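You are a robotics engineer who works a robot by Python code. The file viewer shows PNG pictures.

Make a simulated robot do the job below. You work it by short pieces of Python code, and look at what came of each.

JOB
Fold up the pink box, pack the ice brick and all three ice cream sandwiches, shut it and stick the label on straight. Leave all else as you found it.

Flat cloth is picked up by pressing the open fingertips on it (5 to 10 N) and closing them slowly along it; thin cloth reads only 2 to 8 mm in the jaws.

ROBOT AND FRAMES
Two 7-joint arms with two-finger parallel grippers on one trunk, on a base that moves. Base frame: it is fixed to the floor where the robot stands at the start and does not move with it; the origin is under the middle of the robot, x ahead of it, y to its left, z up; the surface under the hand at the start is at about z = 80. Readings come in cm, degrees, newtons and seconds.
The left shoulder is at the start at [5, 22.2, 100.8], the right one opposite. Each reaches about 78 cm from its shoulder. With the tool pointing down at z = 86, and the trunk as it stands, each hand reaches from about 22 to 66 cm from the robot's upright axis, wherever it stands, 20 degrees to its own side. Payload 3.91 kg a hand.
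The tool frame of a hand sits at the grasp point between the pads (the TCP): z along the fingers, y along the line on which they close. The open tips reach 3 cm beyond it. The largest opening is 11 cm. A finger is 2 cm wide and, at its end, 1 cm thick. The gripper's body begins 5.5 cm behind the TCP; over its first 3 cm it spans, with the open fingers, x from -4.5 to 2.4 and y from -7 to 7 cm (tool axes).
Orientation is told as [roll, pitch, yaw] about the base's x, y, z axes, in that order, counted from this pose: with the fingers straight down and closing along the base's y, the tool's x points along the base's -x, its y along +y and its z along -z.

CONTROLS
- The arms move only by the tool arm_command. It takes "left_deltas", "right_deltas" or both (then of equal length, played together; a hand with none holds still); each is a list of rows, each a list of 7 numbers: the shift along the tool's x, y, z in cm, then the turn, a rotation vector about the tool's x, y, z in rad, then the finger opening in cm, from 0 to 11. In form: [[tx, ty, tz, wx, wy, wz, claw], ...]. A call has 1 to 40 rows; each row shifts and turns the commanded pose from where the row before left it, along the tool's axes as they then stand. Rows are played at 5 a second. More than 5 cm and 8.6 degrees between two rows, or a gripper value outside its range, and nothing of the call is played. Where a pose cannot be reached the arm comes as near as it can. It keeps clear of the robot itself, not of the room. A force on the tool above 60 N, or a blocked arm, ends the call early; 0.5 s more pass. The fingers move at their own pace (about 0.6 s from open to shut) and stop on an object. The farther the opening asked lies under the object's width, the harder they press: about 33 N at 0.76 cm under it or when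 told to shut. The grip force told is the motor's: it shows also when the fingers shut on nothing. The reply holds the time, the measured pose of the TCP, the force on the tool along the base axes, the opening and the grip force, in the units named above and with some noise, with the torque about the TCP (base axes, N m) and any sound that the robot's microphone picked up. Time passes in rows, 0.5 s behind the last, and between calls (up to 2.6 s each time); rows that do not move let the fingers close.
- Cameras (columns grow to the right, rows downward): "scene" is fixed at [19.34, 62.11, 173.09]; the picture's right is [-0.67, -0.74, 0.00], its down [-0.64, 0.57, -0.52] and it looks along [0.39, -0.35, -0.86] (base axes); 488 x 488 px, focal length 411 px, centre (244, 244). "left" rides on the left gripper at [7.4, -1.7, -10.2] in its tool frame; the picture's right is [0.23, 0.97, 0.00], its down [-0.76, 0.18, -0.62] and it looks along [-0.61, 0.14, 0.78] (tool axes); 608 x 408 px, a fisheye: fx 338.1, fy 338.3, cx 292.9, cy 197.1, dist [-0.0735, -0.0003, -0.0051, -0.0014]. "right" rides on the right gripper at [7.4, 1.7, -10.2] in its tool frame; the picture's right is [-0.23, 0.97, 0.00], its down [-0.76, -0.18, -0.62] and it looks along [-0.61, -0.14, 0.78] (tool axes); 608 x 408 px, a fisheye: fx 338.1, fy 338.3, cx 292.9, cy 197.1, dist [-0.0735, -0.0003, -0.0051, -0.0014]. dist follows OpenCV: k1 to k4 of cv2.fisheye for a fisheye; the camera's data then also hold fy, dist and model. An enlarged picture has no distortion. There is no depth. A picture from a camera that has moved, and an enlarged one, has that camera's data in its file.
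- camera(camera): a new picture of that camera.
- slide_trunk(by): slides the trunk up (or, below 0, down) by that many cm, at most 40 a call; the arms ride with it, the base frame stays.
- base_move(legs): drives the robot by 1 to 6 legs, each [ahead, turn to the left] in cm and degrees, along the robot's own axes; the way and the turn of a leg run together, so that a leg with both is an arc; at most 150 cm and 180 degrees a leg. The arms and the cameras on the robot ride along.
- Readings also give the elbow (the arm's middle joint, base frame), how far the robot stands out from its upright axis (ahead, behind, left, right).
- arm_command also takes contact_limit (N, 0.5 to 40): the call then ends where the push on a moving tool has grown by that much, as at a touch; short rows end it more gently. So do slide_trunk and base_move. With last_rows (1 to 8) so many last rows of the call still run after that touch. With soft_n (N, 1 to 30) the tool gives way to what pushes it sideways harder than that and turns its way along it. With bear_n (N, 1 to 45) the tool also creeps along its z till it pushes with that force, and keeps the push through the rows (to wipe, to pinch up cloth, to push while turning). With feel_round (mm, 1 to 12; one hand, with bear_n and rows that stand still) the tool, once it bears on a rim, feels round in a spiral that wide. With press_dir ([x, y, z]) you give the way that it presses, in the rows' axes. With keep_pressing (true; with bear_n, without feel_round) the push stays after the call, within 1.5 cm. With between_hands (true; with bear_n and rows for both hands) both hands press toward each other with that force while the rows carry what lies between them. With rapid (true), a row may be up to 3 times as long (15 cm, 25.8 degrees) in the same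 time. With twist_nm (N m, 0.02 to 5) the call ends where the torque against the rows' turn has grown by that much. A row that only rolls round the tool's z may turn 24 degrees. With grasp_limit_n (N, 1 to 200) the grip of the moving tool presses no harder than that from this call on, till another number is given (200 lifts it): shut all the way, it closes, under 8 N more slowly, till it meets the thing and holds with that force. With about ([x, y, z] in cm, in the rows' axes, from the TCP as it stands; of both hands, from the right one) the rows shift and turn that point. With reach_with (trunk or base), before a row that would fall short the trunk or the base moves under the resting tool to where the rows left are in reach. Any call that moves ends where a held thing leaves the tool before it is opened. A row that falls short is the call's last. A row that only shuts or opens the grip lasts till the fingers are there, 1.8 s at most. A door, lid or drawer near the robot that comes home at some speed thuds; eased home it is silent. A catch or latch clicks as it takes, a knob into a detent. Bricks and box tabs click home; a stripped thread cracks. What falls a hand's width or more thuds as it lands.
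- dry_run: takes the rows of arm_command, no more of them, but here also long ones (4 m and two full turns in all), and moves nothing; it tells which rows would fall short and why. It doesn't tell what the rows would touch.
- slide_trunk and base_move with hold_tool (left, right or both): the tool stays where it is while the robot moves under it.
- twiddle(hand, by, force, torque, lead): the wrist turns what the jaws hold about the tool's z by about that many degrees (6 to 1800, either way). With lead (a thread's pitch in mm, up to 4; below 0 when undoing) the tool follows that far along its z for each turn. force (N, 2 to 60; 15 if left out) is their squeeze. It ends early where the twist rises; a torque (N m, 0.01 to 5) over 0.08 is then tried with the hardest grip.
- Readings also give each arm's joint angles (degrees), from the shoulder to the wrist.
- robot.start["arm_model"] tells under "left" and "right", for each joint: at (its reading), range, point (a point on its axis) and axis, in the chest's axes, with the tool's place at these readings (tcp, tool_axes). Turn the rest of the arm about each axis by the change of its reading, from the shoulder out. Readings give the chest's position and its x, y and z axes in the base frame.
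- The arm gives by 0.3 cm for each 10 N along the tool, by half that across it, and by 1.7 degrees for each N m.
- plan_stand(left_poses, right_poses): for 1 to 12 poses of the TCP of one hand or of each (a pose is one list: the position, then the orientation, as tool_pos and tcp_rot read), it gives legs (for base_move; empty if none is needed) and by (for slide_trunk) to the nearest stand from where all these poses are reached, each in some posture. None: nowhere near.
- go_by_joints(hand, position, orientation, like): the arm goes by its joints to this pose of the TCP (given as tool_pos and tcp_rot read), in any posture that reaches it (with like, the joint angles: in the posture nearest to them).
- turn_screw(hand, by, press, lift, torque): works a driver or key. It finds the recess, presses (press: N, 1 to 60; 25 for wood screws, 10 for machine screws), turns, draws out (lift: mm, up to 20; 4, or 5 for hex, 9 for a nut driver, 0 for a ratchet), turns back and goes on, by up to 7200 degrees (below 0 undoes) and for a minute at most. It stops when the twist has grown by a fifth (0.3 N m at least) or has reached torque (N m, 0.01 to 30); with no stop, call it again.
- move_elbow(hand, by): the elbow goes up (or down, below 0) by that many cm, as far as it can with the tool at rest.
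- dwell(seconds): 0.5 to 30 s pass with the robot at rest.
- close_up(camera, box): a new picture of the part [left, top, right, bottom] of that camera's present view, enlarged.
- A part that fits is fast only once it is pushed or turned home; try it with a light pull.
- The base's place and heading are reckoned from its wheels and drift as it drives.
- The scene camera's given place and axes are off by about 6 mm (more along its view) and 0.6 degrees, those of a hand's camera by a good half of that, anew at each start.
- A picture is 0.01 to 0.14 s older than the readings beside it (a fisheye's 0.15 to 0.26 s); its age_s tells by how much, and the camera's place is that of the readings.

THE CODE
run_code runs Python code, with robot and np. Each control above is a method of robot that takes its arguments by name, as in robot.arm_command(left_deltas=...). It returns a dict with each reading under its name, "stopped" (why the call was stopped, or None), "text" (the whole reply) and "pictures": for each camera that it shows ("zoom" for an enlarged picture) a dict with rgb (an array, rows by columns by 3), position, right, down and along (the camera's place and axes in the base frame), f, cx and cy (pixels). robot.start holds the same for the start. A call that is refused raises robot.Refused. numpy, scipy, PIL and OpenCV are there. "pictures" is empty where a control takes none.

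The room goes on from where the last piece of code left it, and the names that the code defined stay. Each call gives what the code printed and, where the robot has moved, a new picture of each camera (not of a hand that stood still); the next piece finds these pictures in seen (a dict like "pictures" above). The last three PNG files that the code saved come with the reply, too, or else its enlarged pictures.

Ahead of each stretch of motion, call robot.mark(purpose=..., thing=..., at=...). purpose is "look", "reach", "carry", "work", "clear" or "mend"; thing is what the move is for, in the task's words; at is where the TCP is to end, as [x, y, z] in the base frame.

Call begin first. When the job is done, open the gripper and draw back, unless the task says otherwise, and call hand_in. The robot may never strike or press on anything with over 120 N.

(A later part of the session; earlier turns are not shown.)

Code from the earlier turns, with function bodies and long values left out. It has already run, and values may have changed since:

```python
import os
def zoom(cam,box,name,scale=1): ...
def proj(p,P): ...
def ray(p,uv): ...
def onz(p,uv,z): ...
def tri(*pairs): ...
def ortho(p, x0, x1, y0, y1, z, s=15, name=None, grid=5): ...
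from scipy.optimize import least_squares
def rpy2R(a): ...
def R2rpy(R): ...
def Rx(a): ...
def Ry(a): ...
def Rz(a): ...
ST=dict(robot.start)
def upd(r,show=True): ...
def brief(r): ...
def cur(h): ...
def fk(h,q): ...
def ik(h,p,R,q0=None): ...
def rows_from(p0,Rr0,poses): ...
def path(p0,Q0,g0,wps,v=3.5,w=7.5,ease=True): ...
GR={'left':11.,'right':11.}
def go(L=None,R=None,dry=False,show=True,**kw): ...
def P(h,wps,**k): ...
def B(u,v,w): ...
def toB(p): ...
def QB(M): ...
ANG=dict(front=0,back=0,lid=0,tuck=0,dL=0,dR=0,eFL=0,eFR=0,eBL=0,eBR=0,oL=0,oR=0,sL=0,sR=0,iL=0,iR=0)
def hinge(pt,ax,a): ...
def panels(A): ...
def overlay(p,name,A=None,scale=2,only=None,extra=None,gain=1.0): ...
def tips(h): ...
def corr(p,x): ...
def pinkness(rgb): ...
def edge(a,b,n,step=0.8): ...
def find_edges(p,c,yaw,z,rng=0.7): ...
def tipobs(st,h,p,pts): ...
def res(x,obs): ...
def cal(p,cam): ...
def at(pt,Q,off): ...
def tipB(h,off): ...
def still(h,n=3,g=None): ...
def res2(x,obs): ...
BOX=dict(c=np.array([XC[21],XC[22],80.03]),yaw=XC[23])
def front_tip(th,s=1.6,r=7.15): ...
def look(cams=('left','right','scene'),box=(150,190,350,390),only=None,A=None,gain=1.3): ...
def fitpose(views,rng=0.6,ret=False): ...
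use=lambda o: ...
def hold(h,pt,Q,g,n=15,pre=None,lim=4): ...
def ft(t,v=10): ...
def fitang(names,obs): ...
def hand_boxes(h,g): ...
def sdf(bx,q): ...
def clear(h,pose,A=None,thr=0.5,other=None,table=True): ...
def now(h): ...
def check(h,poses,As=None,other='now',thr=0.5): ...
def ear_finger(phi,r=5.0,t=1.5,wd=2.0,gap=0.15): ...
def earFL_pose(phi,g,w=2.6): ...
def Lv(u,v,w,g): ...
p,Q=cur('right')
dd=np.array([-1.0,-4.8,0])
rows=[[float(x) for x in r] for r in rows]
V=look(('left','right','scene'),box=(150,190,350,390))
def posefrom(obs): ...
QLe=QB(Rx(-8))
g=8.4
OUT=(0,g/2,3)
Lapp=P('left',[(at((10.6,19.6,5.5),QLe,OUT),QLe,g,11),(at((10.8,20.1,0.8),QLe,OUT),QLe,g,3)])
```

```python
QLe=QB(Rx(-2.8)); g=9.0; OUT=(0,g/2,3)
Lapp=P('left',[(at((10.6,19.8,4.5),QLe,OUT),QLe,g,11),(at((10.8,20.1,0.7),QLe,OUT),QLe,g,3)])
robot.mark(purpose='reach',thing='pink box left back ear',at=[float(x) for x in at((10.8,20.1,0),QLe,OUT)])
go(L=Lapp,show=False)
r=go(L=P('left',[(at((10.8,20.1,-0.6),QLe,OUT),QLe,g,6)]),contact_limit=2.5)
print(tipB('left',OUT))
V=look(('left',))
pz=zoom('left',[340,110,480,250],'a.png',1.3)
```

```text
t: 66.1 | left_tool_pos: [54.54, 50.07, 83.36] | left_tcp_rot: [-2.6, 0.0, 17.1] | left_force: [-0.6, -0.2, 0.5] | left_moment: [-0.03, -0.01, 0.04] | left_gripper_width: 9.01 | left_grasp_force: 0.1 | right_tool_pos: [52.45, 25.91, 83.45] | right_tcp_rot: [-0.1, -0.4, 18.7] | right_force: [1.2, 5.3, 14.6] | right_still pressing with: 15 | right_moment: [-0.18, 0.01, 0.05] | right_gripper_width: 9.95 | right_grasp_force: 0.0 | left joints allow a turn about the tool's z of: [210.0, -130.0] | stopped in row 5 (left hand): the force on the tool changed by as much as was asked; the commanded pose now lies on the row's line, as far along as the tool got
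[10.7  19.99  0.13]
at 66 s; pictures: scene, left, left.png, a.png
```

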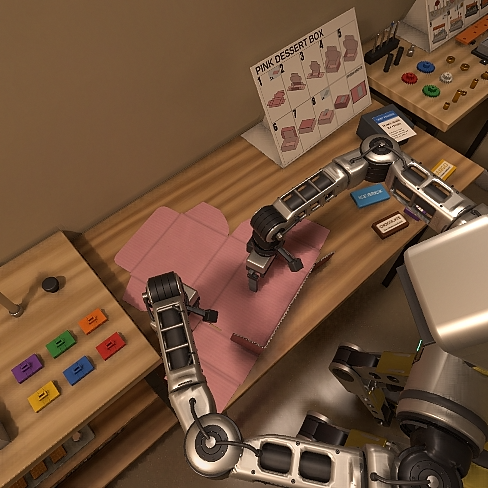

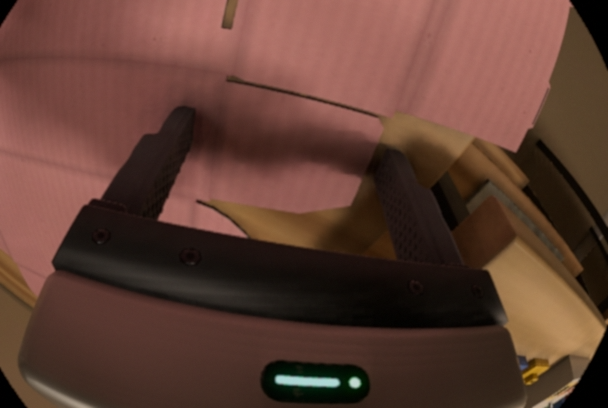

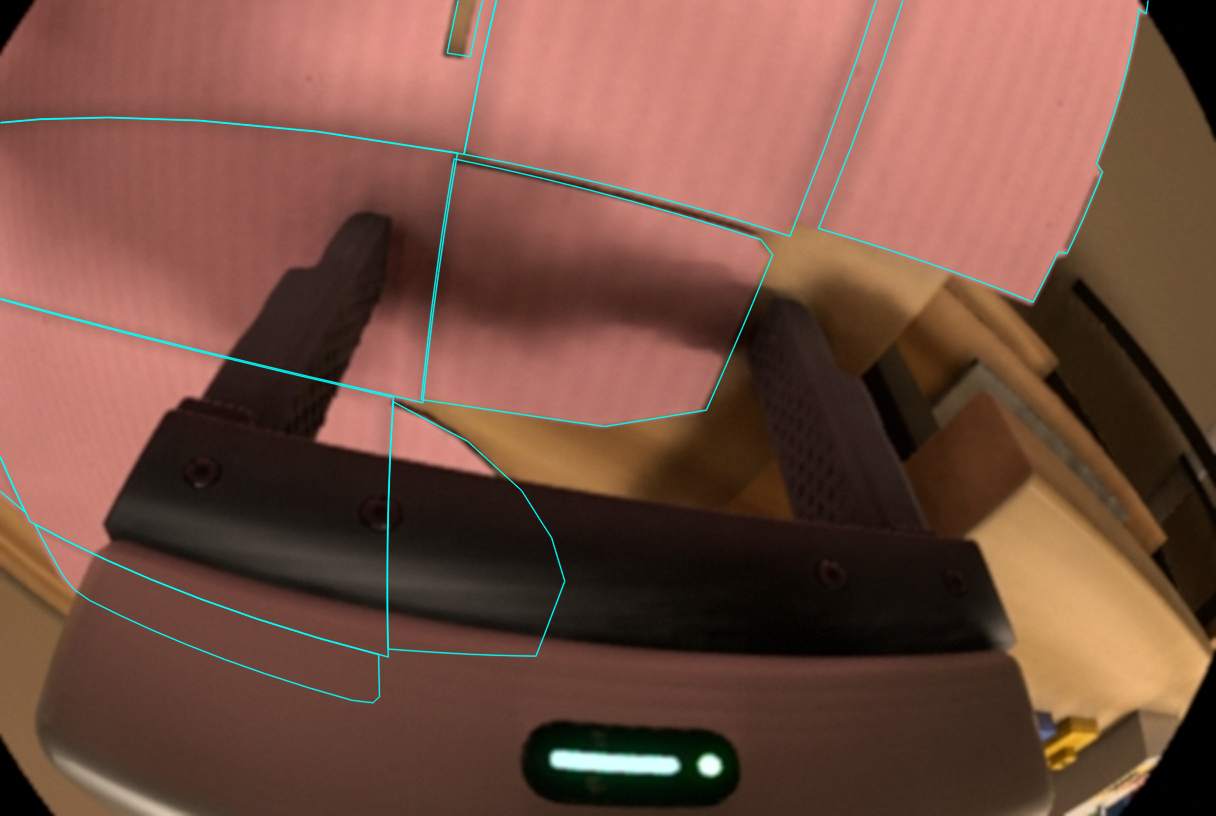

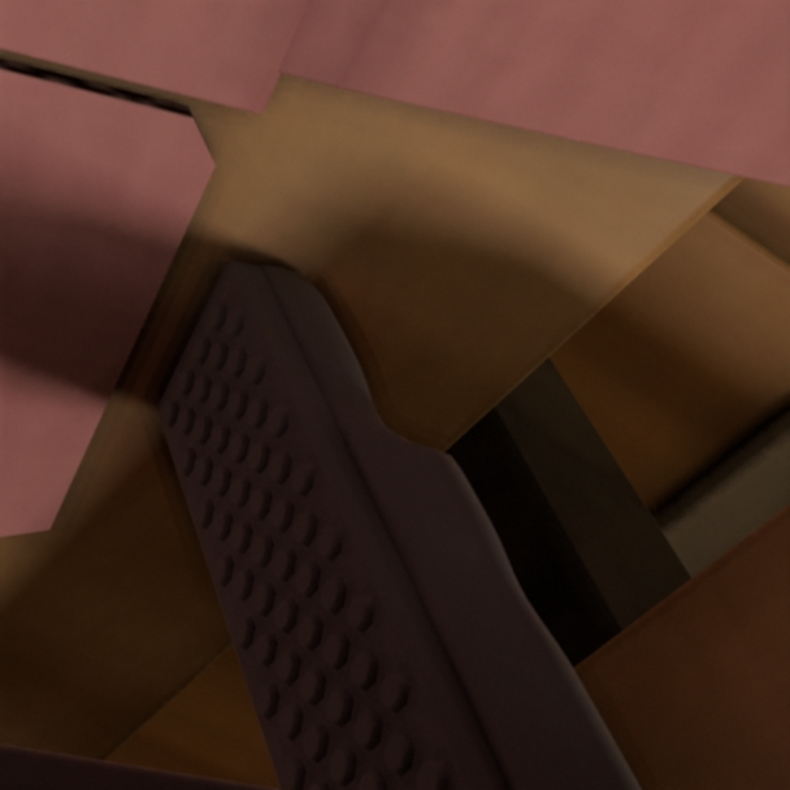

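```python
def relrows(h,dl,g=None):
    """dl: list of box-frame steps; orientation kept"""
    Q=cur(h)[1]; return [[*[float(x) for x in Q.T@Rz(BOX['yaw'])@np.array(d,float)],0,0,0,float(GR[h] if g is None else g)] for d in dl]
def tdir(h,d): return [float(x) for x in cur(h)[1].T@Rz(BOX['yaw'])@np.array(d,float)]
def arcsteps(r,angs,s):
    pts=[np.array([0,s*r*np.cos(np.radians(a)),r*np.sin(np.radians(a))]) for a in angs]; return [b-a for a,b in zip(pts[:-1],pts[1:])]
robot.mark(purpose='work',thing='pink box left back ear',at=[float(x) for x in at((10.8,6.6,1.85),QLe,(0,0,3))])
dl=[(0,-0.25,0),(0,-0.2,0),(0,0,0),(0,0,0),(0,0,0)]+arcsteps(7.45,[0,2,6,12,19,26,33,40],1)
r=upd(robot.arm_command(left_deltas=relrows('left',dl),bear_n=4,press_dir=tdir('left',(0,-1,0))))
print(tipB('left',OUT))
ANG['eBL']=40
V=look(('left',))
```

```text
t: 68.9 | left_tool_pos: [55.46, 47.48, 88.07] | left_tcp_rot: [-2.6, 0.0, 17.1] | left_force: [0.7, 0.6, -0.1] | left_moment: [0.02, 0.0, 0.01] | left_gripper_width: 9.01 | left_grasp_force: 0.1 | right_tool_pos: [52.57, 25.68, 83.26] | right_tcp_rot: [0.0, -0.1, 18.5] | right_force: [0.8, 1.8, 15.1] | right_still pressing with: 15 | right_moment: [-0.04, 0.05, 0.0] | right_gripper_width: 9.91 | right_grasp_force: 0.0 | left joints allow a turn about the tool's z of: [210.0, -130.0]
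[10.82 17.24  4.84]
at 69 s; pictures: scene, left, left.png
```

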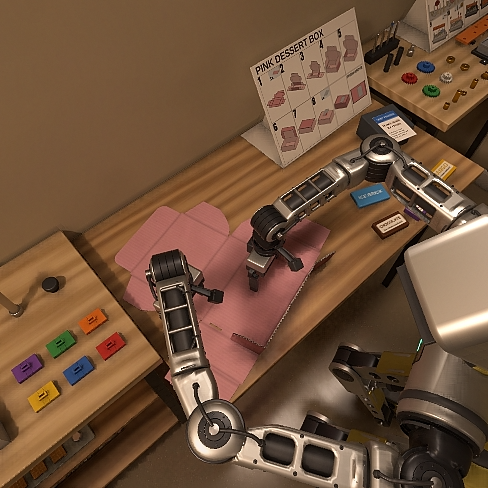

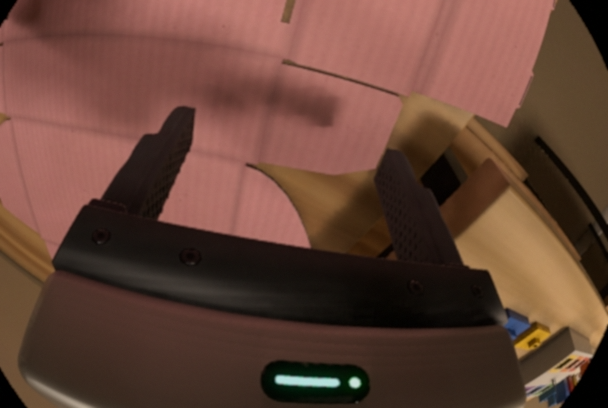

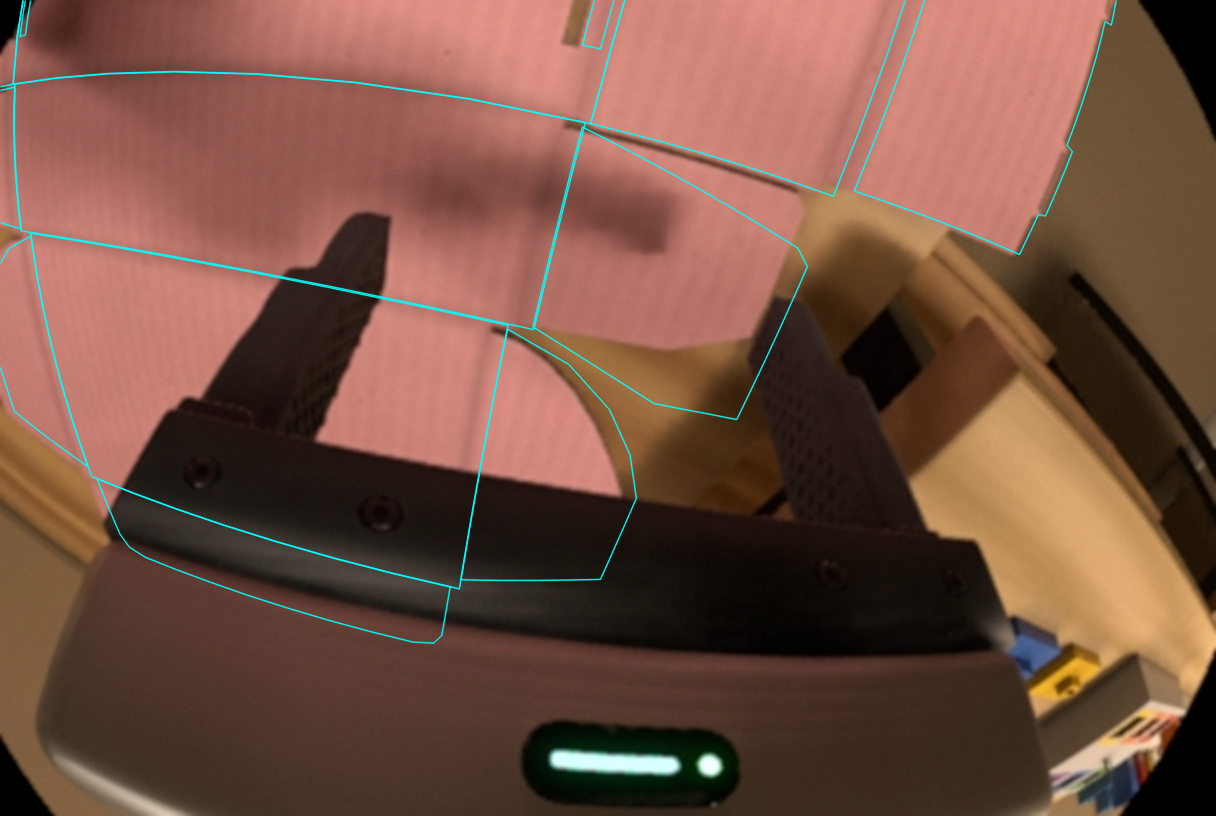

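```python
ANG['eBL']=0
V=look(('left','right','scene'),box=(150,190,350,390))
BOX['c'][:2]+=(Rz(BOX['yaw'])@[0,-0.4,0])[:2]
fitpose([V['scene'],V['left'],V['right']],0.5)
overlay(V['left'],'left.png',gain=1.3); os.remove('right.png'); os.remove('scene.png')
print(tipB('left',OUT),tipB('right',(0,0,3)))
```

```text
pose [48.93 31.94 16.84] 108 0.03280198335246087
[10.73 17.34  4.84] [ 1.68 -7.05  0.23]
at 69 s; pictures: left.png
```

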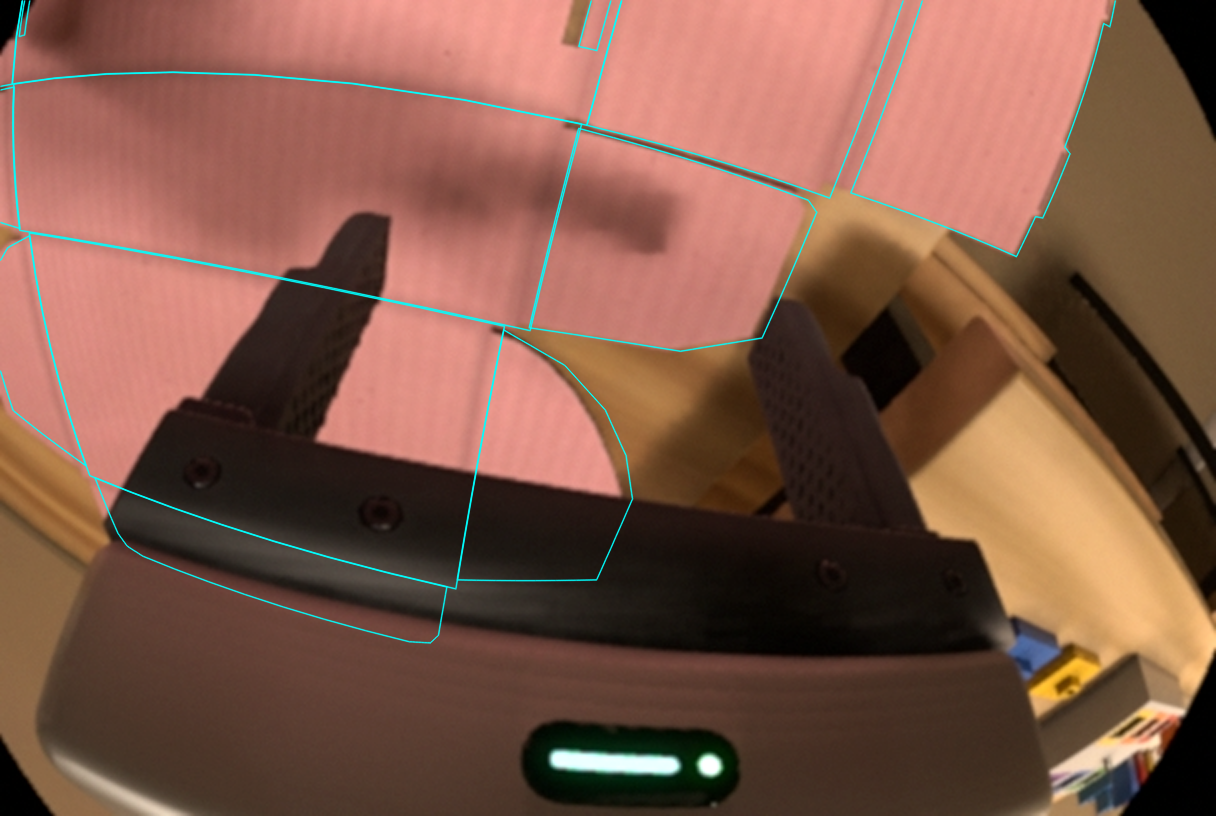

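```python
import copy
B0=copy.deepcopy(BOX)
for c in V:
    BOX=copy.deepcopy(B0); 
    if c=='left': BOX['c'][:2]+=(Rz(BOX['yaw'])@[0,-0.3,0])[:2]
    print(c,end=' '); fitpose([V[c]],0.5)
BOX=copy.deepcopy(B0)
for c in('left','right'):
    p,Q=cur(c); raw=robot.camera(camera=c)['pictures'][c]; print(c,Q.T@(raw['position']-p),(Q.T@np.array(raw['along'])).round(4).tolist())
overlay(V['scene'],'scene.png',extra=tips('right')); overlay(V['right'],'right.png',gain=1.3,extra=tips('right'))
print(ST['chest position'],ST['chest axes'],ST['robot x, y, heading'])
```

```text
left pose [48.7  31.73 16.1 ] 21 0.029258067570972435
right pose [49.02 32.   16.73] 40 0.023501460414141917
scene pose [48.86 31.9  16.92] 37 0.022086051226461022
left [ 7.48 -1.72 -9.98] [-0.6056, 0.1422, 0.783]
right [  7.47   1.97 -10.2 ] [-0.6096, -0.1426, 0.7798]
[6.17, 19.78, 105.82] [[0.9511, 0.3089, 0.001], [-0.3089, 0.9511, -0.0003], [-0.0011, -0.0001, 1.0]] [6.03, 19.9, 18.0]
at 69 s; pictures: scene.png, right.png
```

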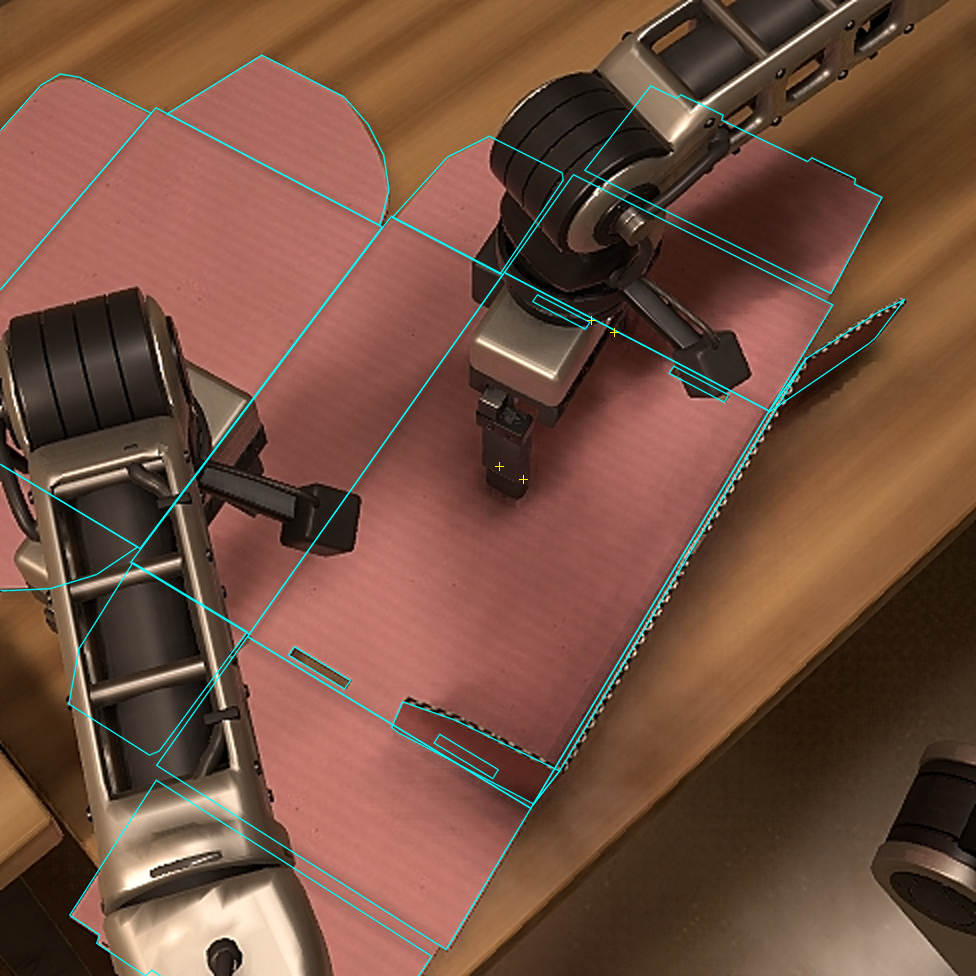

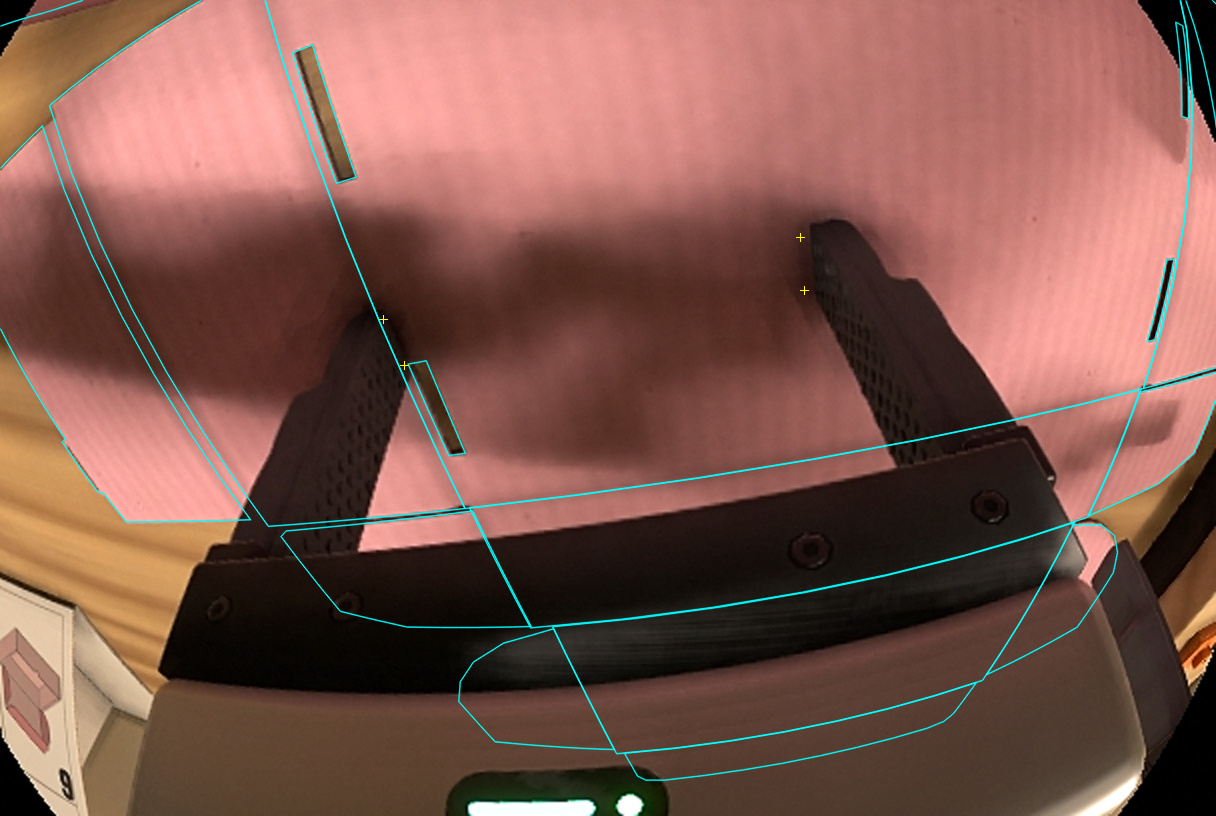

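```python
QLe=QB(Rx(-2.8))
robot.mark(purpose='mend',thing='pink box left back ear',at=[float(x) for x in at((10.8,20.1,0),QLe,OUT)])
go(L=P('left',[(at((10.8,19.7,3.0),QLe,OUT),QLe,g,2),(at((10.8,20.2,0.7),QLe,OUT),QLe,g,2)]),show=False)
r=go(L=P('left',[(at((10.8,20.2,-0.6),QLe,OUT),QLe,g,6)]),contact_limit=2.5)
print(tipB('left',OUT))
robot.mark(purpose='work',thing='pink box left back ear',at=[float(x) for x in at((10.8,6.6,1.85),QLe,(0,0,3))])
dl=[(0,-0.3,0),(0,-0.25,0),(0,0,0),(0,0,0),(0,0,0)]+arcsteps(7.4,[0,2,6,12,19,26,33,40,46,51],1)+[(0,-0.8,0.15),(0,-0.9,0),(0,-0.9,0)]
r=upd(robot.arm_command(left_deltas=relrows('left',dl),bear_n=4,press_dir=tdir('left',(0,-1,0))))
print(tipB('left',OUT))
ANG['eBL']=75
V=look(('left',))
```

```text
t: 71.6 | left_tool_pos: [54.67, 50.26, 83.23] | left_tcp_rot: [-2.7, 0.0, 17.0] | left_force: [0.3, -0.6, 1.2] | left_moment: [0.06, -0.02, -0.05] | left_gripper_width: 9.03 | left_grasp_force: 0.0 | right_tool_pos: [52.57, 25.68, 83.26] | right_tcp_rot: [0.0, -0.1, 18.5] | right_force: [0.1, 1.2, 14.3] | right_still pressing with: 15 | right_moment: [-0.14, 0.03, 0.01] | right_gripper_width: 9.91 | right_grasp_force: 0.1 | left joints allow a turn about the tool's z of: [210.0, -130.0] | stopped in row 5 (left hand): the force on the tool changed by as much as was asked; the commanded pose now lies on the row's line, as far along as the tool got
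[10.79 20.22 -0.01]
t: 75.5 | left_tool_pos: [56.56, 43.63, 89.16] | left_tcp_rot: [-2.8, 0.0, 17.1] | left_force: [0.7, 0.6, -0.4] | left_moment: [0.02, 0.05, -0.02] | left_gripper_width: 9.05 | left_grasp_force: 0.0 | right_tool_pos: [52.57, 25.67, 83.26] | right_tcp_rot: [0.0, -0.3, 18.3] | right_force: [0.0, 1.2, 15.5] | right_still pressing with: 15 | right_moment: [-0.13, 0.0, 0.02] | right_gripper_width: 9.91 | right_grasp_force: 0.1 | left joints allow a turn about the tool's z of: [210.0, -120.0]
[10.67 13.32  5.91]
at 75 s; pictures: scene, left, left.png
```

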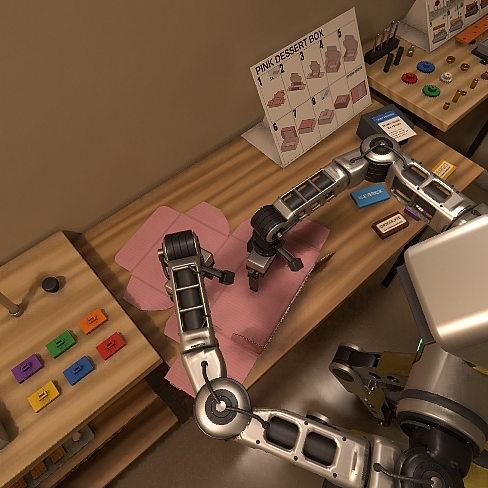

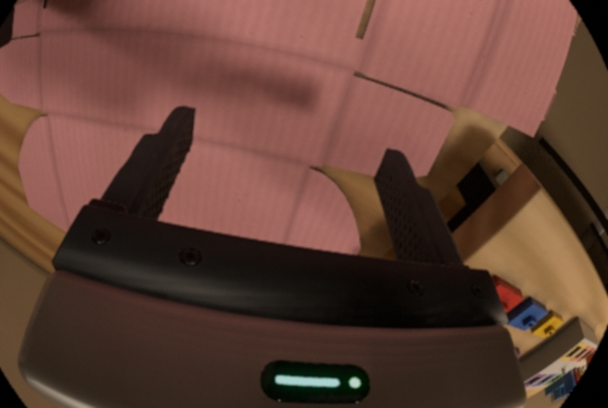

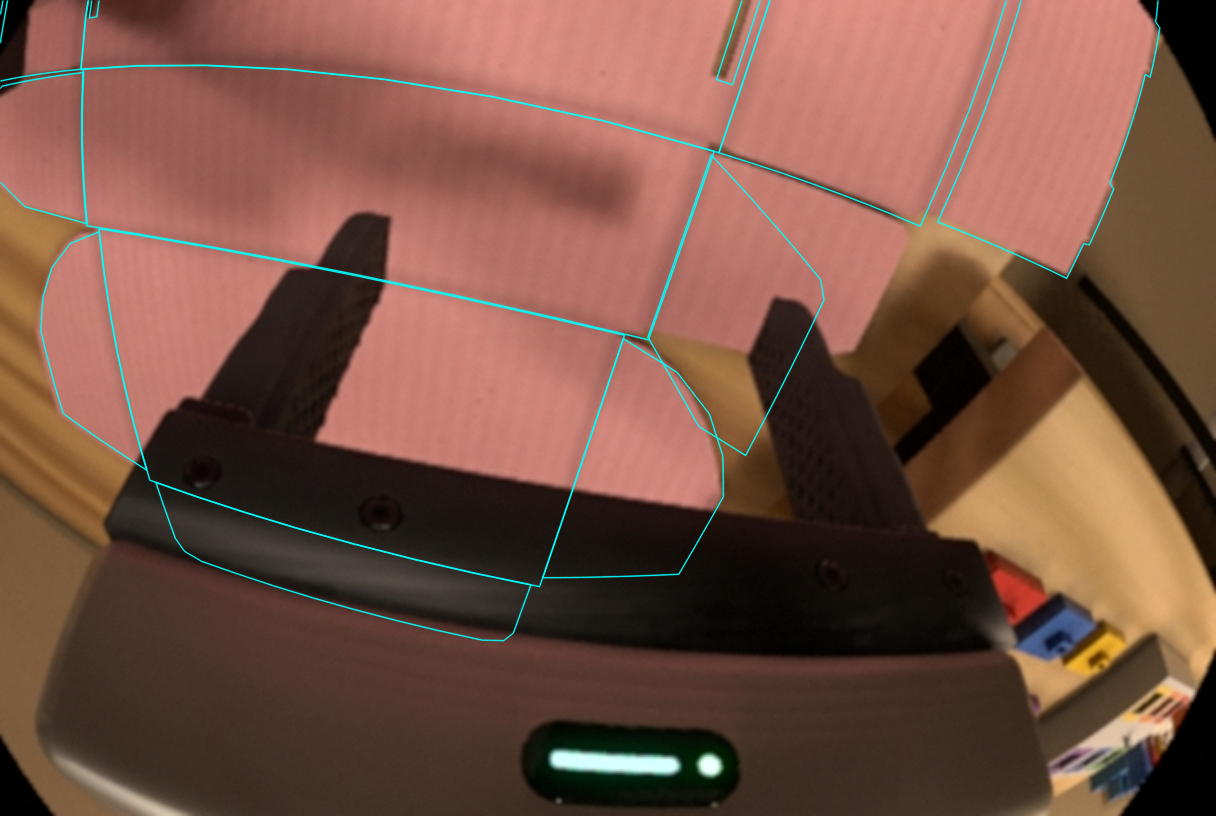

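```python
ANG['eBL']=0
robot.mark(purpose='mend',thing='pink box left back ear',at=[float(x) for x in at((10.8,19.9,0),QLe,OUT)])
go(L=P('left',[(at((10.8,18.5,3.5),QLe,OUT),QLe,g,2),(at((10.8,19.95,0.7),QLe,OUT),QLe,g,2)]),show=False)
r=go(L=P('left',[(at((10.8,19.95,-0.6),QLe,OUT),QLe,g,6)]),contact_limit=2.5)
print(tipB('left',OUT))
dl=[(0,-0.25,-0.02)]*3+[(0,0,0)]*6
r=upd(robot.arm_command(left_deltas=relrows('left',dl),bear_n=4,press_dir=tdir('left',(0,-1,0)),keep_pressing=True))
print(tipB('left',OUT))
pz=zoom('left',[340,110,440,210],'a.png',1.3)
```

```text
t: 78.3 | left_tool_pos: [54.69, 50.03, 83.32] | left_tcp_rot: [-2.7, 0.0, 16.6] | left_force: [0.9, 0.6, 0.6] | left_moment: [0.03, -0.01, -0.04] | left_gripper_width: 9.02 | left_grasp_force: 0.0 | right_tool_pos: [52.57, 25.67, 83.26] | right_tcp_rot: [0.0, -0.3, 18.3] | right_force: [0.5, 1.1, 14.6] | right_still pressing with: 15 | right_moment: [-0.11, 0.02, -0.02] | right_gripper_width: 9.91 | right_grasp_force: 0.1 | left joints allow a turn about the tool's z of: [210.0, -130.0] | stopped in row 5 (left hand): the force on the tool changed by as much as was asked; the commanded pose now lies on the row's line, as far along as the tool got
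[10.77 20.    0.08]
t: 80.4 | left_tool_pos: [55.03, 49.3, 83.29] | left_tcp_rot: [-2.5, 0.2, 17.1] | left_force: [-1.9, 3.0, 1.7] | left_mean force: [-2.3, 3.42, 1.81] | left_still pressing with: 4 | left_moment: [0.16, 0.09, 0.06] | left_gripper_width: 9.07 | left_grasp_force: 1.2 | right_tool_pos: [52.57, 25.66, 83.26] | right_tcp_rot: [0.0, -0.4, 18.3] | right_force: [1.4, 1.8, 14.6] | right_mean force: [0.7, 1.29, 14.52] | right_still pressing with: 15 | right_moment: [-0.12, 0.06, 0.0] | right_gripper_width: 9.91 | right_grasp_force: 0.0 | left joints allow a turn about the tool's z of: [210.0, -130.0]
[10.84 19.21  0.07]
at 80 s; pictures: scene, left, a.png
```

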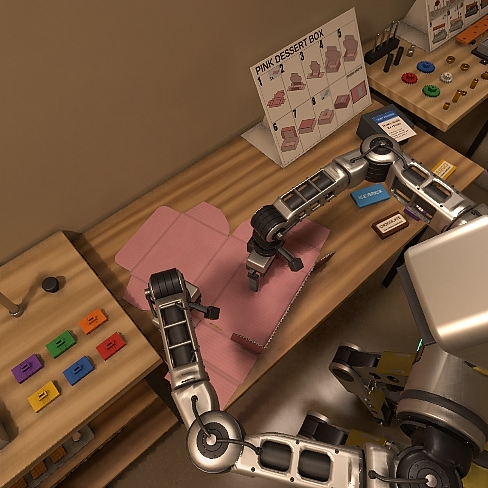

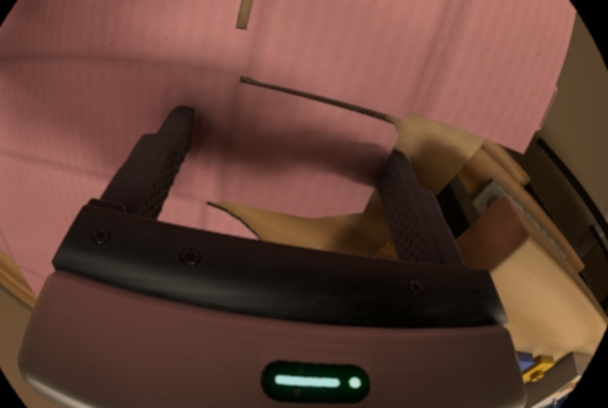

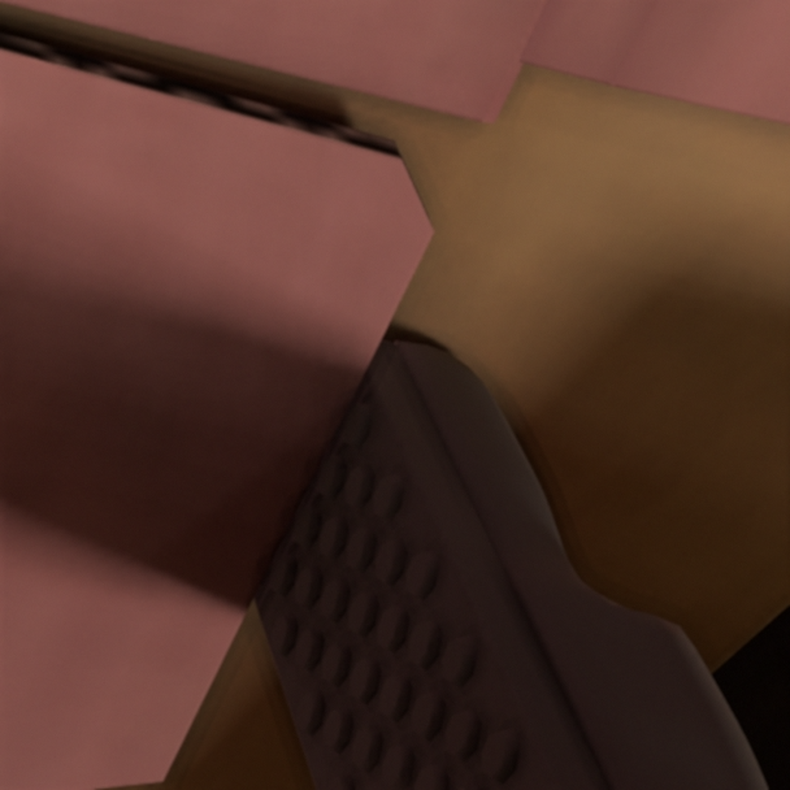

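```python
robot.mark(purpose='work',thing='pink box left back ear',at=[float(x) for x in at((10.8,6.6,1.85),QLe,(0,0,3))])
dl=[(0,-0.05,0.1),(0,-0.05,0.2),(0,-0.05,0.3),(0,-0.05,0.35),(0,-0.07,0.35),(0,0,0),(0,0,0)]
r=upd(robot.arm_command(left_deltas=relrows('left',dl),bear_n=5,press_dir=tdir('left',(0,-1,0)),keep_pressing=True))
print(tipB('left',OUT))
pz=zoom('left',[340,110,440,210],'a.png',1.3)
```

```text
t: 82.0 | left_tool_pos: [55.04, 49.27, 84.6] | left_tcp_rot: [-2.6, 0.2, 16.8] | left_force: [-0.8, 3.3, -0.3] | left_mean force: [-1.09, 3.38, 0.01] | left_still pressing with: 5 | left_moment: [0.13, 0.02, -0.07] | left_gripper_width: 9.07 | left_grasp_force: 1.8 | right_tool_pos: [52.59, 25.64, 83.26] | right_tcp_rot: [0.0, -0.3, 18.2] | right_force: [0.5, 1.2, 15.1] | right_mean force: [0.72, 0.66, 14.76] | right_still pressing with: 15 | right_moment: [-0.13, 0.04, -0.08] | right_gripper_width: 9.91 | right_grasp_force: 0.0 | left joints allow a turn about the tool's z of: [210.0, -130.0]
[10.86 19.17  1.37]
at 82 s; pictures: scene, left, a.png
```

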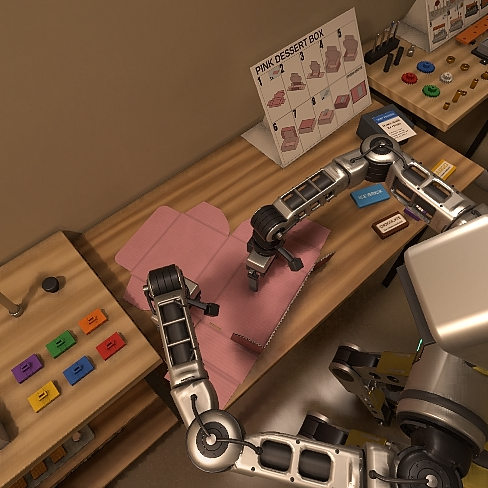

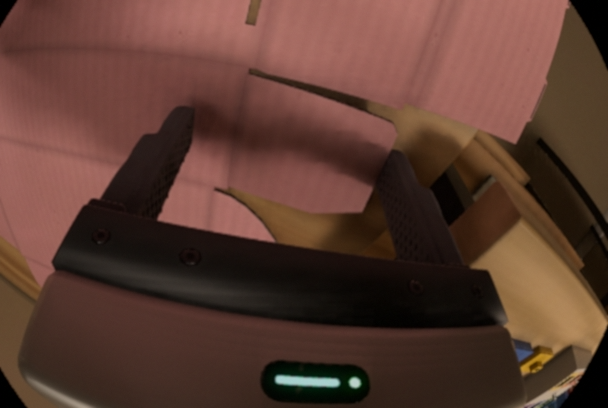

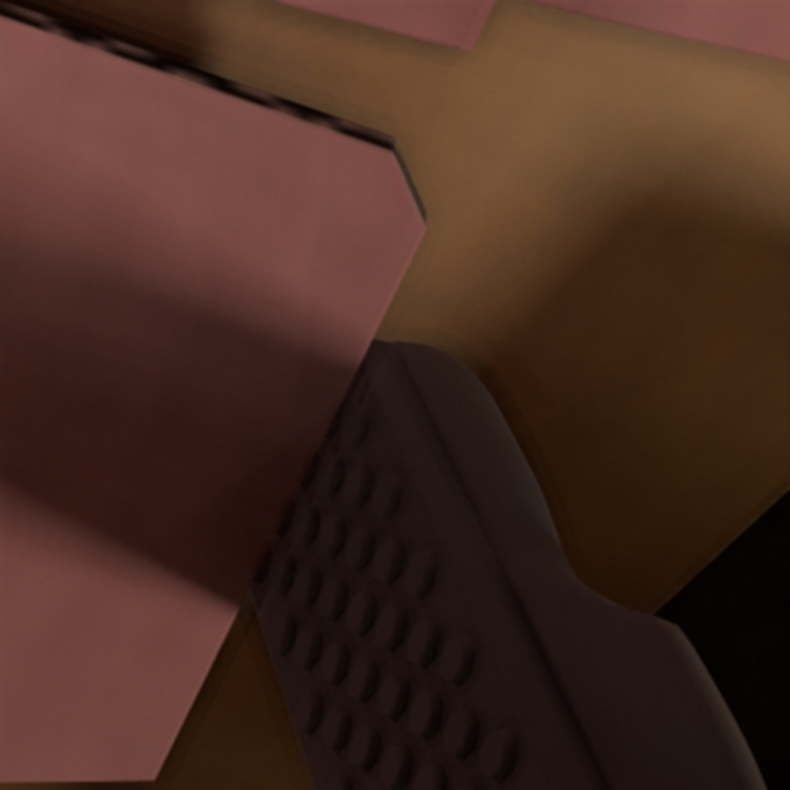

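```python
dl=arcsteps(7.4,[10,15,21,27,33,39,44,49],1)
dl=[d+np.array([0,-0.04,0]) for d in dl]+[(0,-0.7,0.2),(0,-0.8,0.05),(0,-0.9,0)]
r=upd(robot.arm_command(left_deltas=relrows('left',dl),bear_n=5,press_dir=tdir('left',(0,-1,0))))
print(tipB('left',OUT))
ANG['eBL']=75
V=look(('left',))
```

```text
t: 84.5 | left_tool_pos: [56.36, 44.55, 89.2] | left_tcp_rot: [-2.9, 0.2, 16.9] | left_force: [0.6, 0.9, -0.4] | left_moment: [0.0, -0.02, 0.01] | left_gripper_width: 9.01 | left_grasp_force: 0.1 | right_tool_pos: [52.59, 25.64, 83.26] | right_tcp_rot: [0.0, -0.3, 18.2] | right_force: [0.3, 0.2, 14.4] | right_still pressing with: 15 | right_moment: [-0.09, 0.07, -0.05] | right_gripper_width: 9.91 | right_grasp_force: 0.0 | left joints allow a turn about the tool's z of: [210.0, -130.0]
[10.75 14.26  5.95]
at 85 s; pictures: scene, left, left.png
```

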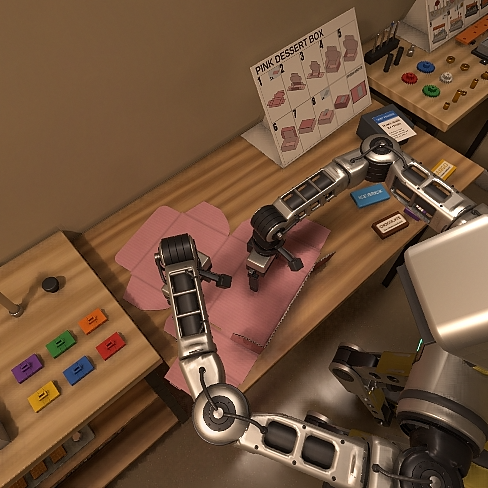

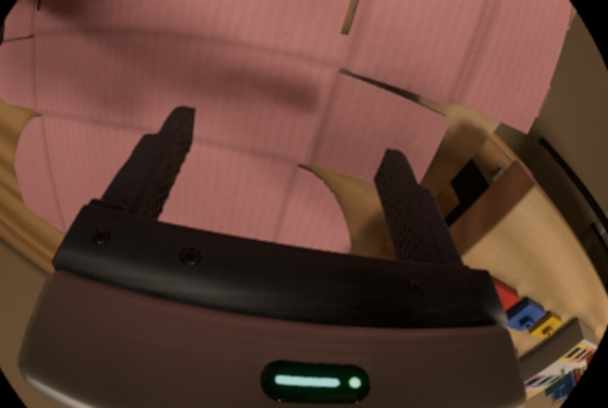

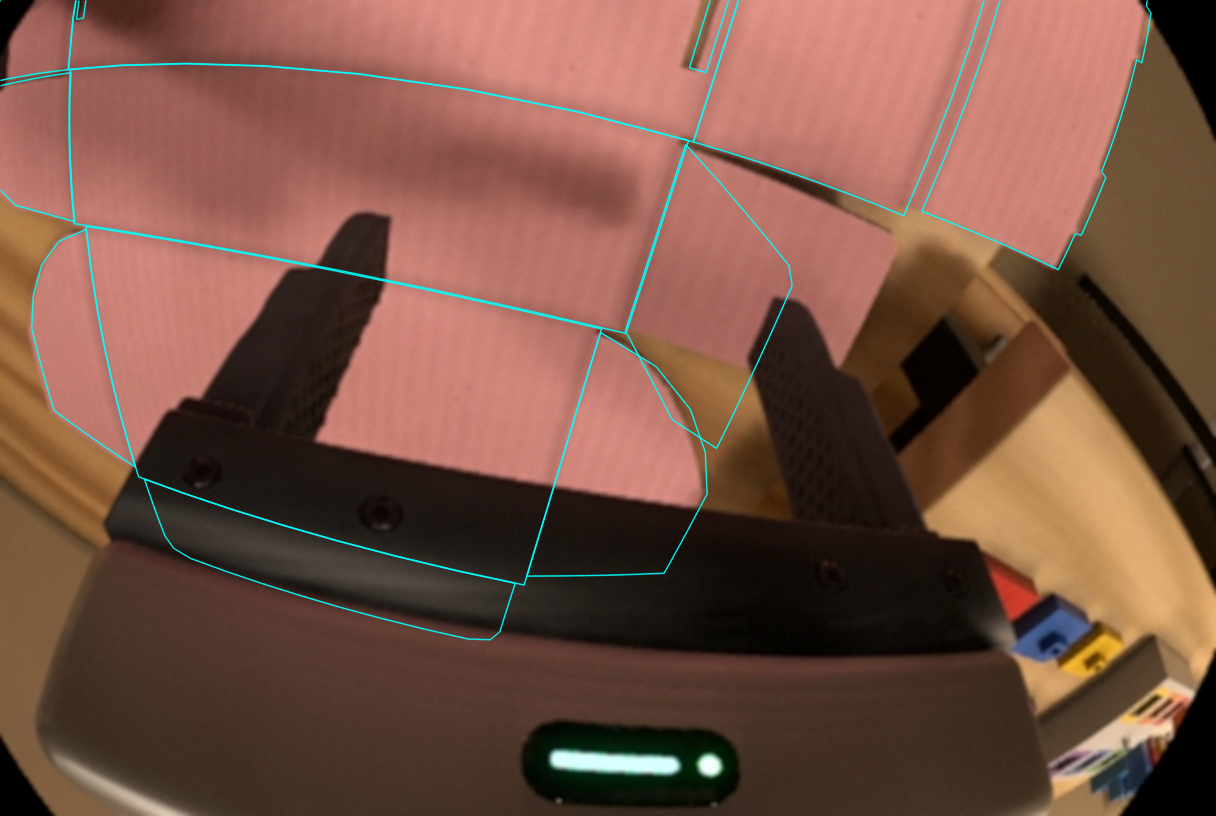

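```python
ANG['eBL']=12
pz=cal(zoom('left',[300,40,500,220],'a.png',1.5),'left')
Bs=copy.deepcopy(BOX); BOX['c'][:2]+=(Rz(BOX['yaw'])@[0.05,-0.12,0])[:2]
fitang(['eBL'],[(V['left'],(896/2,237/2),'eBL',2),(V['left'],(843/2,368/2),'eBL',(2,3))])
overlay(pz,'a.png',scale=1.5,gain=1.3); BOX=Bs
```

```text
{'eBL': np.float64(9.0)} res 0.21
at 85 s; pictures: a.png
```

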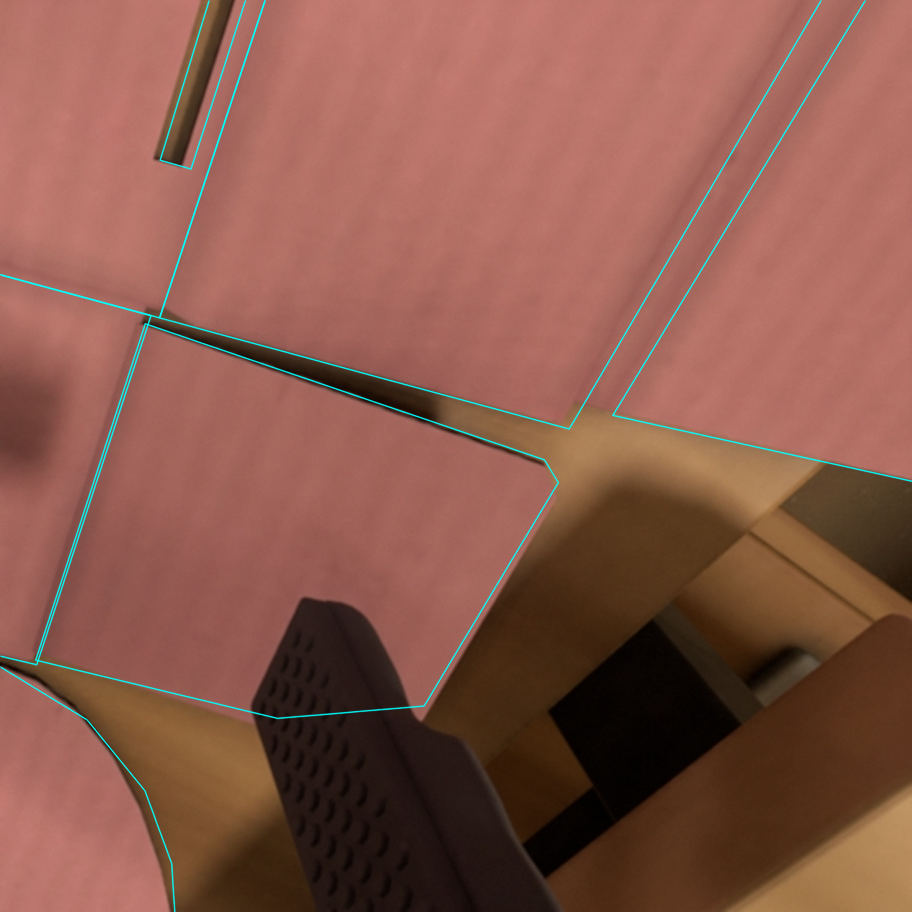

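```python
lamb=12; QLe=QB(Rx(-lamb))
def flap_tip(phi,s,hv,R,lam,bias=0.0):
    """(|v|,w) of the pad's end; hv hinge, R edge radius, s pad length below the edge"""
    f=np.radians(phi); l=np.radians(lam)
    if phi<=90-lam: return hv+R*np.cos(f)-s*np.sin(l)-bias, 0.1+R*np.sin(f)-s*np.cos(l)
    return hv+(R-s)*np.cos(f)+0.1*np.sin(f), 0.1+(R-s)*np.sin(f)-0.1*np.cos(f)
def eBLp(phi,s,g,bias):
    v,w=flap_tip(phi,s,11.75,7.45,lamb,bias); return (at((10.8,v,w),QLe,(0,g/2,3)),QLe,g)
Lapp=P('left',[(at((10.8,18.6,4.2),QLe,(0,4.2,3)),QLe,8.4,2),(at((10.8,19.9,1.9),QLe,(0,4,3)),QLe,8,1),(at((10.8,19.5,0.5),QLe,(0,4,3)),QLe,8,1)])
seq=[(10,.9,8,0.0),(11,.9,8,0.15),(15,.9,8,.2),(22,.9,8,.22),(30,.9,8,.25),(39,.95,7.5,.25),(49,1.1,7,.25),(60,1.4,6.5,.2),(72,1.7,6,.1),(85,1.85,5.5,0)]
Lf=[eBLp(*s) for s in seq]
check('left',Lapp); check('left',Lf,[dict(eBL=s[0]) for s in seq])
robot.mark(purpose='mend',thing='pink box left back ear',at=[float(x) for x in Lapp[-1][0]])
go(L=Lapp,show=False)
robot.mark(purpose='work',thing='pink box left back ear',at=[float(x) for x in Lf[-1][0]])
r=go(L=Lf,contact_limit=14)
ANG['eBL']=85
V=look(('left',))
```

```text
0 [10.8 12.5  8.6] 8.7  []
1 [10.8 15.1  8. ] 8.4  []
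2 [10.8 16.6  5.7] 8.0  []
3 [10.8 16.2  4.3] 8.0  ['tip+/eBL 0.37', 'tip+/TABLE 0.32']
0 [10.8 15.6  4.3] 8 {'eBL': 10} ['tip+/eBL -0.17', 'tip+/TABLE 0.34']
1 [10.8 15.4  4.4] 8 {'eBL': 11} ['tip+/eBL -0.32', 'tip+/TABLE 0.46']
2 [10.8 15.3  4.9] 8 {'eBL': 15} ['tip+/eBL -0.37']
3 [10.8 15.   5.8] 8 {'eBL': 22} ['tip+/eBL -0.39']
4 [10.8 14.5  6.7] 8 {'eBL': 30} ['tip+/eBL -0.42']
5 [10.8 14.   7.6] 7.5 {'eBL': 39} ['tip+/eBL -0.42']
6 [10.8 13.4  8.3] 7 {'eBL': 49} ['tip+/eBL -0.42']
7 [10.8 12.4  8.8] 6.5 {'eBL': 60} ['tip+/eBL -0.37']
8 [10.8 11.3  9.1] 6 {'eBL': 72} ['tip+/eBL -0.27', 'fing+/eBL 0.44']
9 [10.8 10.3  9.2] 5.5 {'eBL': 85} ['tip+/eBL -0.03', 'fing+/eBL 0.37']
t: 89.7 | left_tool_pos: [56.25, 44.86, 89.39] | left_tcp_rot: [-12.0, 0.2, 16.8] | left_force: [0.2, 1.5, 0.3] | left_moment: [0.02, 0.01, -0.04] | left_gripper_width: 5.52 | left_grasp_force: 0.6 | right_tool_pos: [52.58, 25.64, 83.26] | right_tcp_rot: [0.0, -0.3, 18.2] | right_force: [0.7, 1.1, 15.1] | right_still pressing with: 15 | right_moment: [-0.06, 0.05, -0.02] | right_gripper_width: 9.91 | right_grasp_force: 0.1 | left joints allow a turn about the tool's z of: [210.0, -130.0]
at 90 s; pictures: scene, left, left.png
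```

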